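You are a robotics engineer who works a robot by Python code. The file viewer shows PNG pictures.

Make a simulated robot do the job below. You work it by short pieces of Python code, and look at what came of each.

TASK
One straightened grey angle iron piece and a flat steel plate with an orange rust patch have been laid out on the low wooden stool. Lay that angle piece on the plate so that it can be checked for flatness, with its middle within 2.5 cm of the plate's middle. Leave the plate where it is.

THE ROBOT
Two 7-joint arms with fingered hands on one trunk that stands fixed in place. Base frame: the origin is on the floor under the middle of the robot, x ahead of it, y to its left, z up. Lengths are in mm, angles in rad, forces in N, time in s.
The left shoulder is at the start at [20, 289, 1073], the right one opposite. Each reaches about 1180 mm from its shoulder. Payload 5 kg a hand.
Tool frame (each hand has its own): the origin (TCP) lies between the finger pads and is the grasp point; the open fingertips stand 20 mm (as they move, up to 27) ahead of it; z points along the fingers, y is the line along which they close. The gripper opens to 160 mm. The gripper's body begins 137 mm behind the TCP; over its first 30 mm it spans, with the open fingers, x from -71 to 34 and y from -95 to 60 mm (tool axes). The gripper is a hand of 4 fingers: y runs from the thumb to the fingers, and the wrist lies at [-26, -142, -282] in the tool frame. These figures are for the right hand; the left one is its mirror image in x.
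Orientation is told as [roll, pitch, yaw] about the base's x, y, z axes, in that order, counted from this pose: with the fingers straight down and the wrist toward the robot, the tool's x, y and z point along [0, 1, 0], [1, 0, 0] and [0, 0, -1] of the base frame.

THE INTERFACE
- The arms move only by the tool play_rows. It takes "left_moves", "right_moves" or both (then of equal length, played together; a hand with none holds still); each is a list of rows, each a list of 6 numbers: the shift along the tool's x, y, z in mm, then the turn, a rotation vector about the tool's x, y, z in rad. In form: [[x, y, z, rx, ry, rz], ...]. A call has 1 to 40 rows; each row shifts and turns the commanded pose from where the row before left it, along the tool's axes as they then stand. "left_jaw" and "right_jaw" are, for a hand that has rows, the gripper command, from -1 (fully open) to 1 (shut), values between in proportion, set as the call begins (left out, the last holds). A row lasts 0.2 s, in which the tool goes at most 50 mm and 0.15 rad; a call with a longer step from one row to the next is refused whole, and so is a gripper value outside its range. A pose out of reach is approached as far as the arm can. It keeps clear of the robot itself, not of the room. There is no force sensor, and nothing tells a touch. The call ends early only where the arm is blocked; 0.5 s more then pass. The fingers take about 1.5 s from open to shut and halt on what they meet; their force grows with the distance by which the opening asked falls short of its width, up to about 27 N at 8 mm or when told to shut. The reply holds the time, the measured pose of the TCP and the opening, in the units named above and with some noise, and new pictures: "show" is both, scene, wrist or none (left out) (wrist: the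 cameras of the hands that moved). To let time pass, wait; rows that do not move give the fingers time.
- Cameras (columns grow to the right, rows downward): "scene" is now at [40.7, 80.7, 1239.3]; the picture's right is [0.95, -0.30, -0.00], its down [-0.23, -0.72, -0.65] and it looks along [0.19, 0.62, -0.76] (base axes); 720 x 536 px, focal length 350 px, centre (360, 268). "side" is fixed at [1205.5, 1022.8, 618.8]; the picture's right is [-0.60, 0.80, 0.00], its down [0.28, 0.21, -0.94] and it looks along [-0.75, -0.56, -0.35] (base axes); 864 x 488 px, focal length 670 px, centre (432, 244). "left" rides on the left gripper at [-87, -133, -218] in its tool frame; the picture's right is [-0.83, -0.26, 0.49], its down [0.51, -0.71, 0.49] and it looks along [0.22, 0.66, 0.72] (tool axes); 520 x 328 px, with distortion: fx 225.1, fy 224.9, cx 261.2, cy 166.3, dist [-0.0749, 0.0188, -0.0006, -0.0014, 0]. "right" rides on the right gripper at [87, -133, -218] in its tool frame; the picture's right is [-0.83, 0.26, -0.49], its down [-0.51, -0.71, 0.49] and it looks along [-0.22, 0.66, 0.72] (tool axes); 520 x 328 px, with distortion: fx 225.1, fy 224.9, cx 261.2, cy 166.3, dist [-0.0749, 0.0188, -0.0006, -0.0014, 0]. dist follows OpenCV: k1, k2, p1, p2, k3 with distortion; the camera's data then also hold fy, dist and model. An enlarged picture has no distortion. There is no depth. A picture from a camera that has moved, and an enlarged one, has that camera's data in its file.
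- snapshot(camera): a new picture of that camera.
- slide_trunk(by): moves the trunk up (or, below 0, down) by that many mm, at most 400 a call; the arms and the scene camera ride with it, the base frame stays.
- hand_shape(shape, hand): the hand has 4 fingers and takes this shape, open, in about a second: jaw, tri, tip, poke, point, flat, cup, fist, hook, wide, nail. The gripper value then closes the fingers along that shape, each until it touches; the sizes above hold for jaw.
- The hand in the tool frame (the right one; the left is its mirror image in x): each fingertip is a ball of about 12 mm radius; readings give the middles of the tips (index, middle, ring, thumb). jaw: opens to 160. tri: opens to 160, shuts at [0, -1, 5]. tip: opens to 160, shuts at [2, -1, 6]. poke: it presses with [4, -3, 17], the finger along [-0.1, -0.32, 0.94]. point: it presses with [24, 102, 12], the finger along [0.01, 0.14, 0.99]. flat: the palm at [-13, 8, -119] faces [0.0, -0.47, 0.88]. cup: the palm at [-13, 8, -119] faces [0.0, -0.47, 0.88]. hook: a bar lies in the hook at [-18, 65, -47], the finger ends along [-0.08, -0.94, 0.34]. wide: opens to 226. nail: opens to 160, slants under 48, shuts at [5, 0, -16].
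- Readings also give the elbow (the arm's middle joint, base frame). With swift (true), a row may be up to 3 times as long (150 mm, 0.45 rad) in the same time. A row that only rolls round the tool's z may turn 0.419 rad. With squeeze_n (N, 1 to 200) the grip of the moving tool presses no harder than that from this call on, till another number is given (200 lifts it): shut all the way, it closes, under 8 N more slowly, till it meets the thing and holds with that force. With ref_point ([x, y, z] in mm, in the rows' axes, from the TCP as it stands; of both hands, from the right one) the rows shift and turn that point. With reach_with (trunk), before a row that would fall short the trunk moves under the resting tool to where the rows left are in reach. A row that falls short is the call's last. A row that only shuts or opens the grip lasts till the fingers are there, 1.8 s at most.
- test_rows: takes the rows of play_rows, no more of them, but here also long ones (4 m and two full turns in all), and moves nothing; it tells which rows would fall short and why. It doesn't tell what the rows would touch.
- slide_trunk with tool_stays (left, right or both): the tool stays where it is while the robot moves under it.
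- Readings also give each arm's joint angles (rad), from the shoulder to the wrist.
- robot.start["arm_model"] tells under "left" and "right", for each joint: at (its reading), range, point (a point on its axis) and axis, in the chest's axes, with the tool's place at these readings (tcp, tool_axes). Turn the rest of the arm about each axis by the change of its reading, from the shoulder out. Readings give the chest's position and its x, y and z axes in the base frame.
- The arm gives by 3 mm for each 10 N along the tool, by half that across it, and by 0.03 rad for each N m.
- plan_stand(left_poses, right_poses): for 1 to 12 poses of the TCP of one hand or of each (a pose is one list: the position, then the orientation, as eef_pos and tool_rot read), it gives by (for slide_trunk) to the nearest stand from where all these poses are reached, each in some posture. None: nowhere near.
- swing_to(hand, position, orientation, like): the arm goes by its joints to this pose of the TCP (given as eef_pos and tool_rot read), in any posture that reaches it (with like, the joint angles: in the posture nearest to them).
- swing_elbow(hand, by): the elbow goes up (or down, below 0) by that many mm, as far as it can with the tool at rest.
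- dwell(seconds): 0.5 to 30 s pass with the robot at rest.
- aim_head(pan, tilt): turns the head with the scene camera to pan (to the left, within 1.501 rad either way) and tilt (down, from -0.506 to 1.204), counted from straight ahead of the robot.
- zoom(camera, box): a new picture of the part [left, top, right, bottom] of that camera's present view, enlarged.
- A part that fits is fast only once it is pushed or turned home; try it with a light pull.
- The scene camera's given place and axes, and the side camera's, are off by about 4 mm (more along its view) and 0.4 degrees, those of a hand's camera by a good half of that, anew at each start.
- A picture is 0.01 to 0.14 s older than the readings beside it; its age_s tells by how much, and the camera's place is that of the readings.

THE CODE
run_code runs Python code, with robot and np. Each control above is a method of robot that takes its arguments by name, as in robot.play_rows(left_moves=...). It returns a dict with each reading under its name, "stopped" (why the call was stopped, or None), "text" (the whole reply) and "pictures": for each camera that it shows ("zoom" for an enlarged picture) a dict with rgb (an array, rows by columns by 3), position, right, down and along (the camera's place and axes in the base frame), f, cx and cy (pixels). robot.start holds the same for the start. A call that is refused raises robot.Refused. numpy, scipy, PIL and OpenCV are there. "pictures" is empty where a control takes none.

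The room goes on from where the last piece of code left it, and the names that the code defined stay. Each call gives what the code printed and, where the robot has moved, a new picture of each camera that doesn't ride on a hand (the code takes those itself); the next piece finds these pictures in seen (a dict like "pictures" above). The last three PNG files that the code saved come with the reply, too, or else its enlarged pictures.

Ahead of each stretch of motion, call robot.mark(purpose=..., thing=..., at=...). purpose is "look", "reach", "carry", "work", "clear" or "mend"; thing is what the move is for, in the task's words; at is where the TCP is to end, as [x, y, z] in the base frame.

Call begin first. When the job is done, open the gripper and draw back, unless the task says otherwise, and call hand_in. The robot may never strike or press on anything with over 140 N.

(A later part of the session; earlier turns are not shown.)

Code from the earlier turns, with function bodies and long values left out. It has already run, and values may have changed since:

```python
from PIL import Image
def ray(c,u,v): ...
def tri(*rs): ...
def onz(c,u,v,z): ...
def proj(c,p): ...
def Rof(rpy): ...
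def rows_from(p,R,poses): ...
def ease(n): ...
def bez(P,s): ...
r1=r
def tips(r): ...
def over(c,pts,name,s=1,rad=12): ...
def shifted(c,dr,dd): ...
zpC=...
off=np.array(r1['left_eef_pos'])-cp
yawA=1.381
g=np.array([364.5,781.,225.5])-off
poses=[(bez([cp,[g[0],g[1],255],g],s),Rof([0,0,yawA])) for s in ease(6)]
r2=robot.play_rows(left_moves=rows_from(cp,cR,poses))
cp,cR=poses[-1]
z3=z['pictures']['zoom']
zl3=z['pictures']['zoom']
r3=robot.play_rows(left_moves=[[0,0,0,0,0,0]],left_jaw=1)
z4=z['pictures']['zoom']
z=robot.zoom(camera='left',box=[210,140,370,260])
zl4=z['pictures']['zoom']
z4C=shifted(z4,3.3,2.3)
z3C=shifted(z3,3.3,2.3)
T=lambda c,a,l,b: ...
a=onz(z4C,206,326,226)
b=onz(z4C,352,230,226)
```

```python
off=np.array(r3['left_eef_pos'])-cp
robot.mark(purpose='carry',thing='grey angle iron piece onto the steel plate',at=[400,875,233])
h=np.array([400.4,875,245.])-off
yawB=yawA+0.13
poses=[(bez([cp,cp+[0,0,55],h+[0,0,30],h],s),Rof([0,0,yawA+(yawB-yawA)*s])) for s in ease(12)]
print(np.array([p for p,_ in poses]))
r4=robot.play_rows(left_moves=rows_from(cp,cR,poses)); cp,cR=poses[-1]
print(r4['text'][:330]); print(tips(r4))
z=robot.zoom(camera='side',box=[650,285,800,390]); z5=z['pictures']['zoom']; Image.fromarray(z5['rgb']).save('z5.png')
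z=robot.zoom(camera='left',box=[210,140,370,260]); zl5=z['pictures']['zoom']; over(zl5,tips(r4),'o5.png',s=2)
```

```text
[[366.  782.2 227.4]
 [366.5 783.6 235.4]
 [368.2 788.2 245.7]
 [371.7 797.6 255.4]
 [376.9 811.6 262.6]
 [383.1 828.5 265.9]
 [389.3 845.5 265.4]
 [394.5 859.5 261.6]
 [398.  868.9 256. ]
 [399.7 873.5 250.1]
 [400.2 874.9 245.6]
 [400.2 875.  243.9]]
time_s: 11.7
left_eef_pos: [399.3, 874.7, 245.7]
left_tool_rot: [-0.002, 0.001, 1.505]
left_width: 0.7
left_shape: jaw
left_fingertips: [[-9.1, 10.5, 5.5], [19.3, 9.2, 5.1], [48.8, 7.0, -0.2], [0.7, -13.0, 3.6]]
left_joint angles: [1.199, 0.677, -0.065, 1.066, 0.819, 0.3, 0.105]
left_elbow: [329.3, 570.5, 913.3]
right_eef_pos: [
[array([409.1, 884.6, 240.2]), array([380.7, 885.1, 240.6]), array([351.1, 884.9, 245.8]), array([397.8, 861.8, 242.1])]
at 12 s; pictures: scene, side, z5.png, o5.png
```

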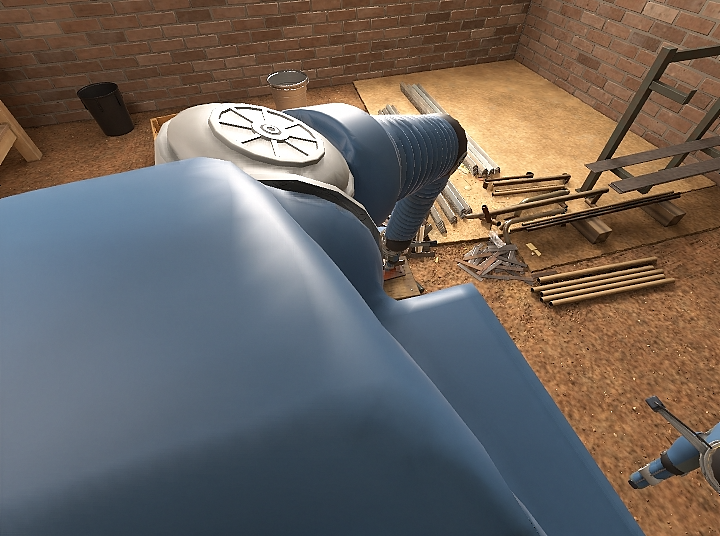

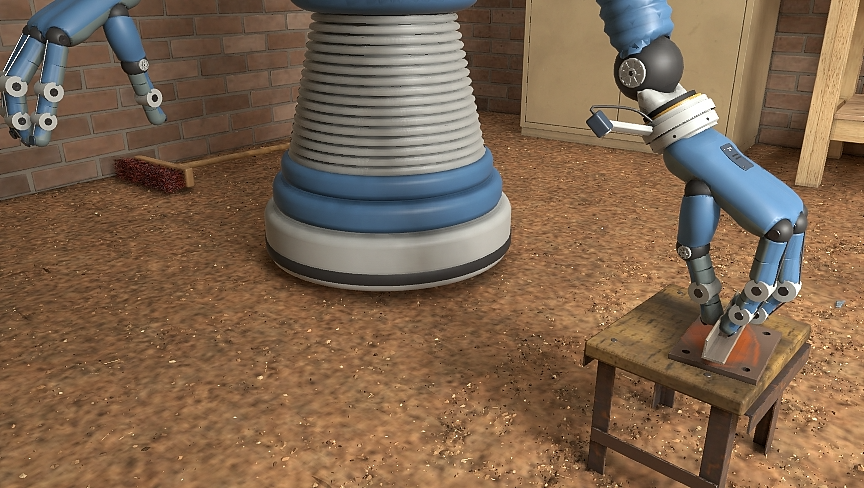

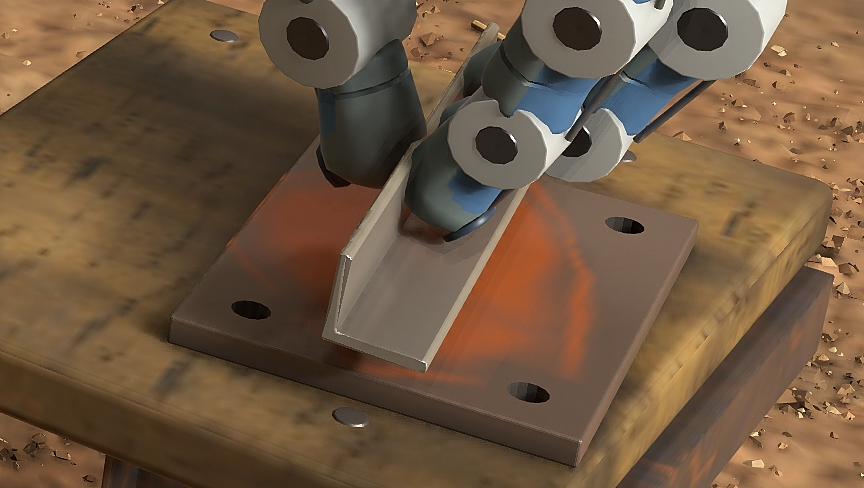

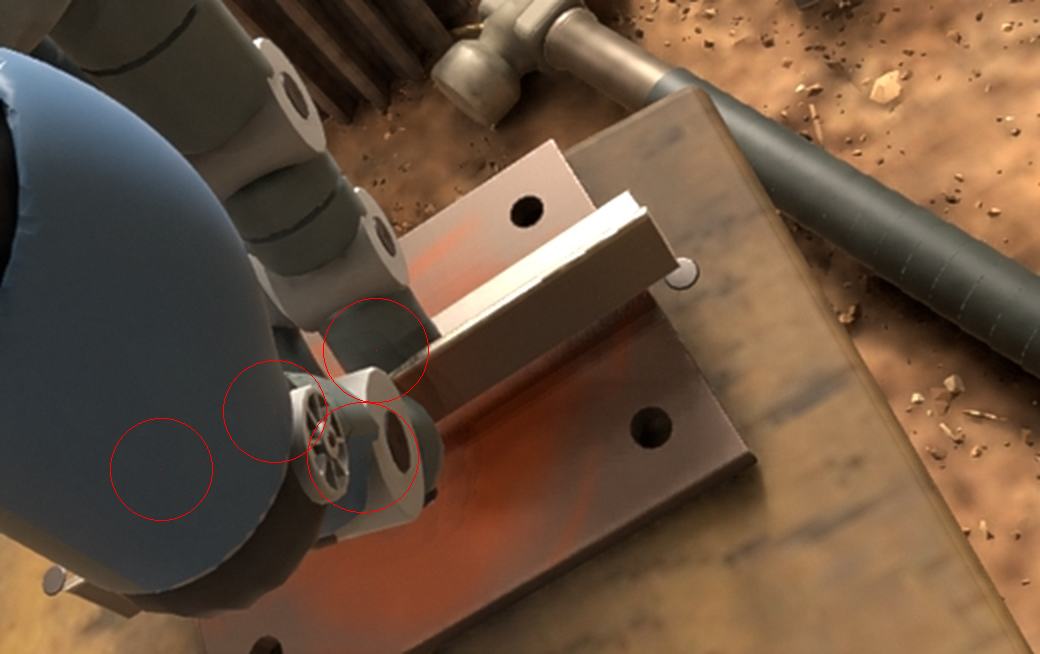

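```python
z5C=shifted(z5,3.3,2.3)
for n,a,b in [('top',(345,255),(644,210)),('heel',(322,337),(680,265)),('toe',(425,361),(627,191)),('h1',(250,310),(651,427)),('h2',(529,392),(527,211)),('pc1',(171,316),(750,451)),('pc2',(581,440),(553,139))]: print(n,T(z5C,a,zl5,b))
print(onz(z5C,494,23,246.5), onz(z5C,527,187,223))
```

```text
top (array([477.2, 875. , 245.1]), [0.1, 0.1])
heel (array([476.9, 872.9, 221.4]), [0.2, 0.2])
toe (array([476.1, 896.6, 222.5]), [0.1, 0.1])
h1 (array([451.8, 849.2, 209.3]), [0.2, 0.2])
h2 (array([451.6, 916.9, 209.2]), [0.1, 0.1])
pc1 (array([467.4, 833.7, 209.4]), [0.0, 0.0])
pc2 (array([467.1, 932.2, 209. ]), [0.1, 0.1])
[315.4 870.6 246.5] [365.9 894.7 223. ]
at 12 s; pictures: none, as the robot has not moved
```

```python
d=cp+np.array([0,-0.3,-12.3])
poses=[(cp+(d-cp)*s,cR) for s in (0.3,0.65,0.9,1.0)]
r5=robot.play_rows(left_moves=rows_from(cp,cR,poses)); cp,cR=poses[-1]
print(r5['text'][:330])
z=robot.zoom(camera='side',box=[650,285,800,390]); z6=z['pictures']['zoom']; Image.fromarray(z6['rgb']).save('z6.png')
z=robot.zoom(camera='left',box=[210,140,370,260]); zl6=z['pictures']['zoom']; over(zl6,[],'o6.png',s=2)
```

```text
time_s: 12.7
left_eef_pos: [399.8, 874.2, 233.8]
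left_tool_rot: [-0.002, 0.003, 1.505]
left_width: 0.7
left_shape: jaw
left_fingertips: [[-9.4, 10.0, 5.9], [19.3, 9.2, 5.1], [48.8, 7.0, -0.2], [0.7, -13.0, 3.6]]
left_joint angles: [1.159, 0.66, -0.065, 1.025, 0.85, 0.281, 0.101]
left_elbow: [330.2, 563.1, 900.3]
right_eef_pos: [
at 13 s; pictures: scene, side, z6.png, o6.png
```

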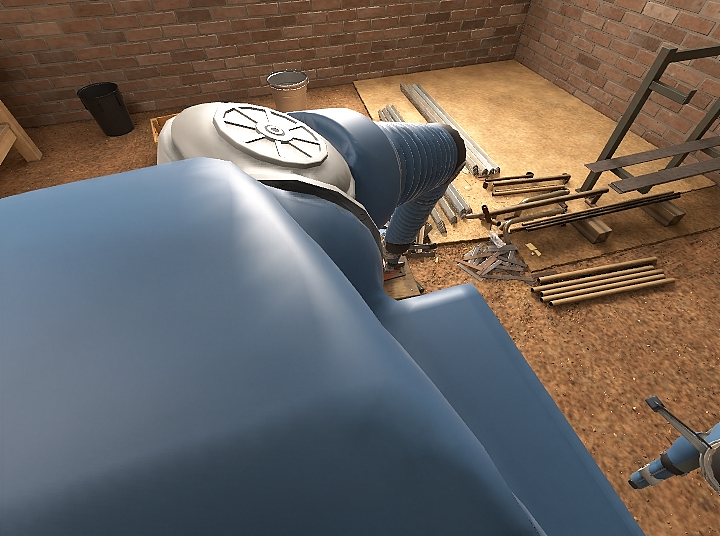

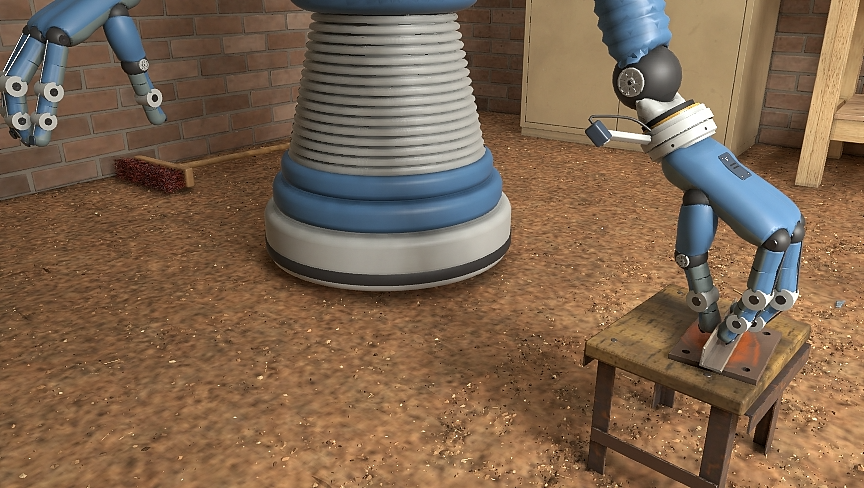

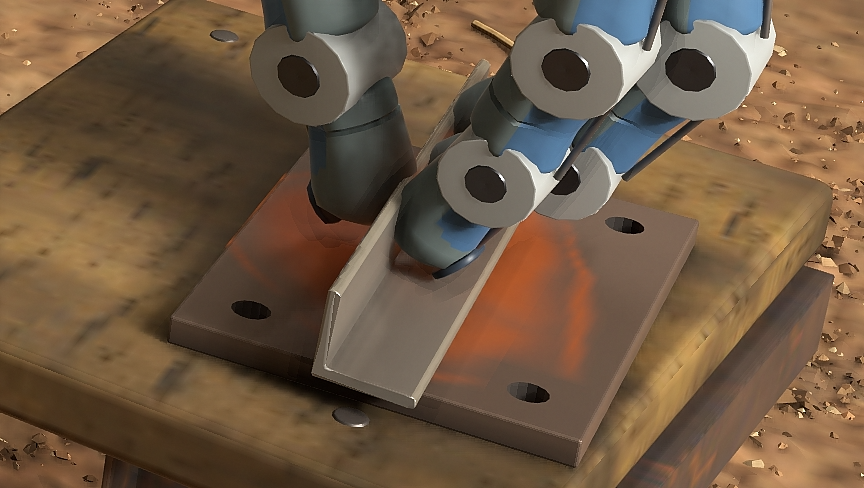

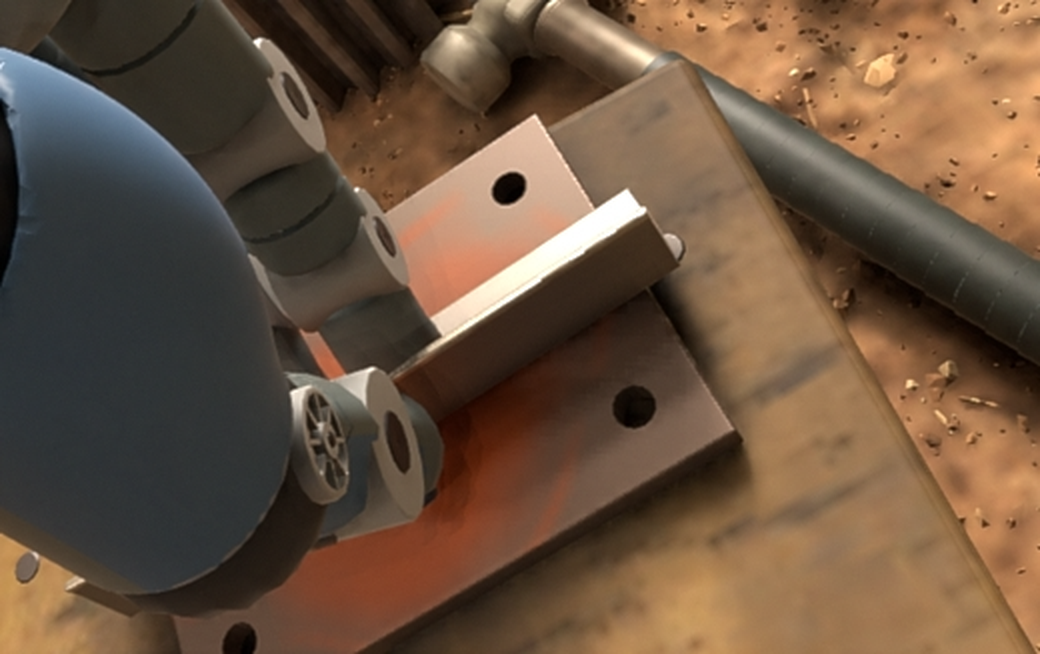

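```python
e=cp+np.array([-25,-70,140.])
robot.mark(purpose='clear',thing='grey angle iron piece',at=[float(round(x)) for x in e+off])
r6=robot.play_rows(left_moves=[[0,0,0,0,0,0]],left_jaw=0.55)
print(r6['left_width'],r6['left_fingertips'],r6['stopped'])
if r6['left_width']>25:
    poses=[(bez([cp,cp+[0,0,70],cp+[0,0,120],e],s),cR) for s in ease(8)]
    r7=robot.play_rows(left_moves=rows_from(cp,cR,poses),left_jaw=-1); cp,cR=poses[-1]
    print(r7['text'][:330])
z=robot.zoom(camera='side',box=[650,285,800,390]); z7=z['pictures']['zoom']; Image.fromarray(z7['rgb']).save('z7.png')
z=robot.zoom(camera='left',box=[190,120,390,270]); zl7=z['pictures']['zoom']; over(zl7,[],'o7.png',s=2)
```

```text
36.8 [[-9.8, 30.3, 6.9], [18.9, 30.1, 6.2], [48.2, 31.1, 0.5], [-0.3, -31.5, 4.1]] None
time_s: 17.1
left_eef_pos: [376.1, 805.6, 373.7]
left_tool_rot: [-0.002, 0.002, 1.513]
left_width: 156.8
left_shape: jaw
left_fingertips: [[-11.2, 88.7, 6.5], [19.5, 92.0, 5.8], [48.6, 92.2, 0.9], [0.3, -92.7, 3.0]]
left_joint angles: [1.681, 0.775, -0.175, 1.641, 0.618, 0.581, 0.136]
left_elbow: [336.0, 606.1, 1068.5]
right_eef
at 17 s; pictures: scene, side, z7.png, o7.png
```

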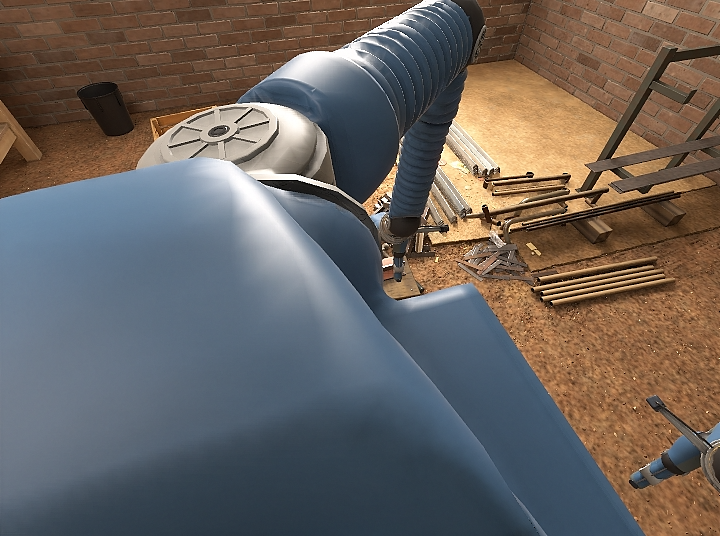

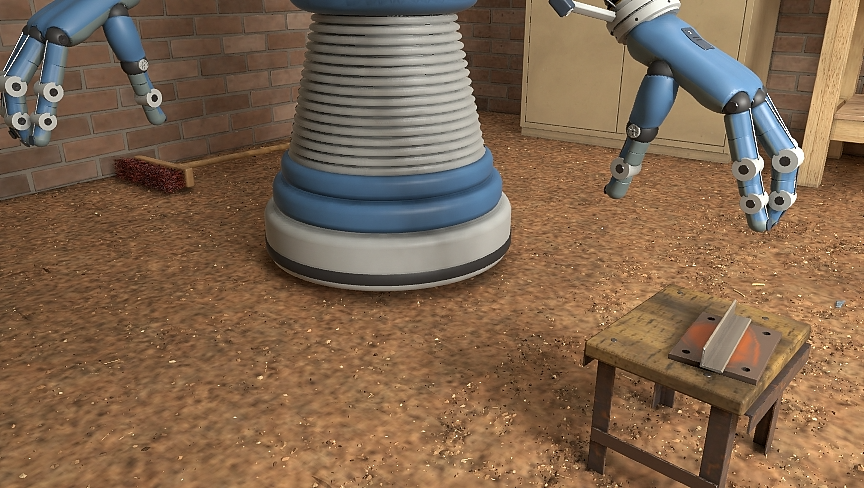

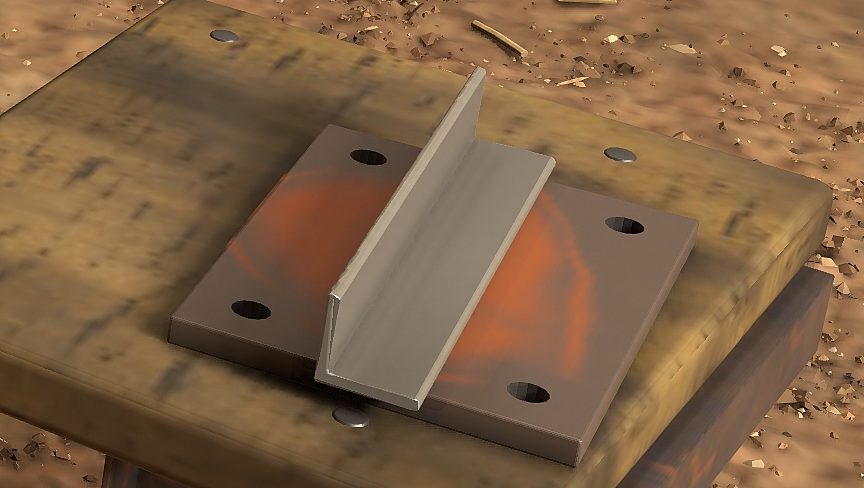

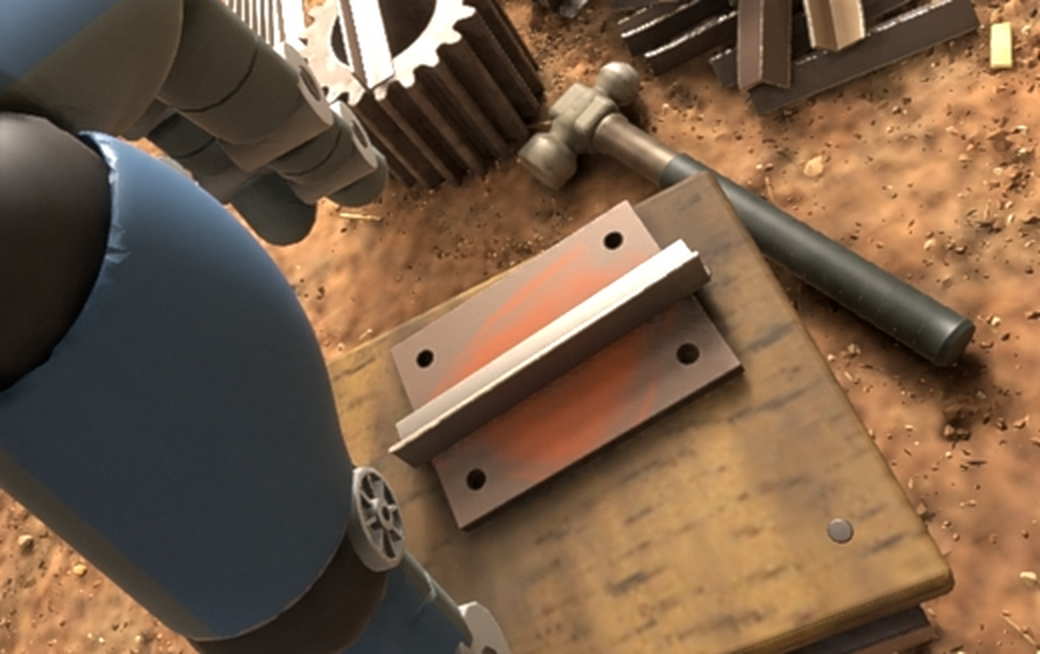

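```python
z7C=shifted(z7,3.3,2.3)
H=np.mean([onz(z7C,*p,209.3) for p in [(250,310),(528,392),(624,225),(368,157)]],0)
H0=np.mean([onz(zpC,*p,209.3) for p in [(194,280),(517,376),(630,181),(331,102)]],0)
A=(onz(z7C,314,379,209.3)+onz(z7C,555,160,211.5))/2
print('plate now',H,'before',H0,'angle middle',A,'offset',np.linalg.norm((A-H)[:2]))
H=np.mean([onz(zl7,u/2,v/2,209.3) for u,v in [(687,353),(612,240),(425,357),(476,478)]],0)
A=(onz(zl7,682/2,240/2,212)+onz(zl7,414/2,467/2,209.3))/2
print('hand camera',H,A,np.linalg.norm((A-H)[:2]))
```

```text
plate now [398.2 883.  209.3] before [398.  883.1 209.3] angle middle [398.2 882.8 210.4] offset 0.12186715056651169
hand camera [396.6 884.5 209.3] [396.7 883.8 210.7] 0.7093822716164616
at 17 s; pictures: none, as the robot has not moved
```

Request:
hand_in()

```text
Handed in.
```

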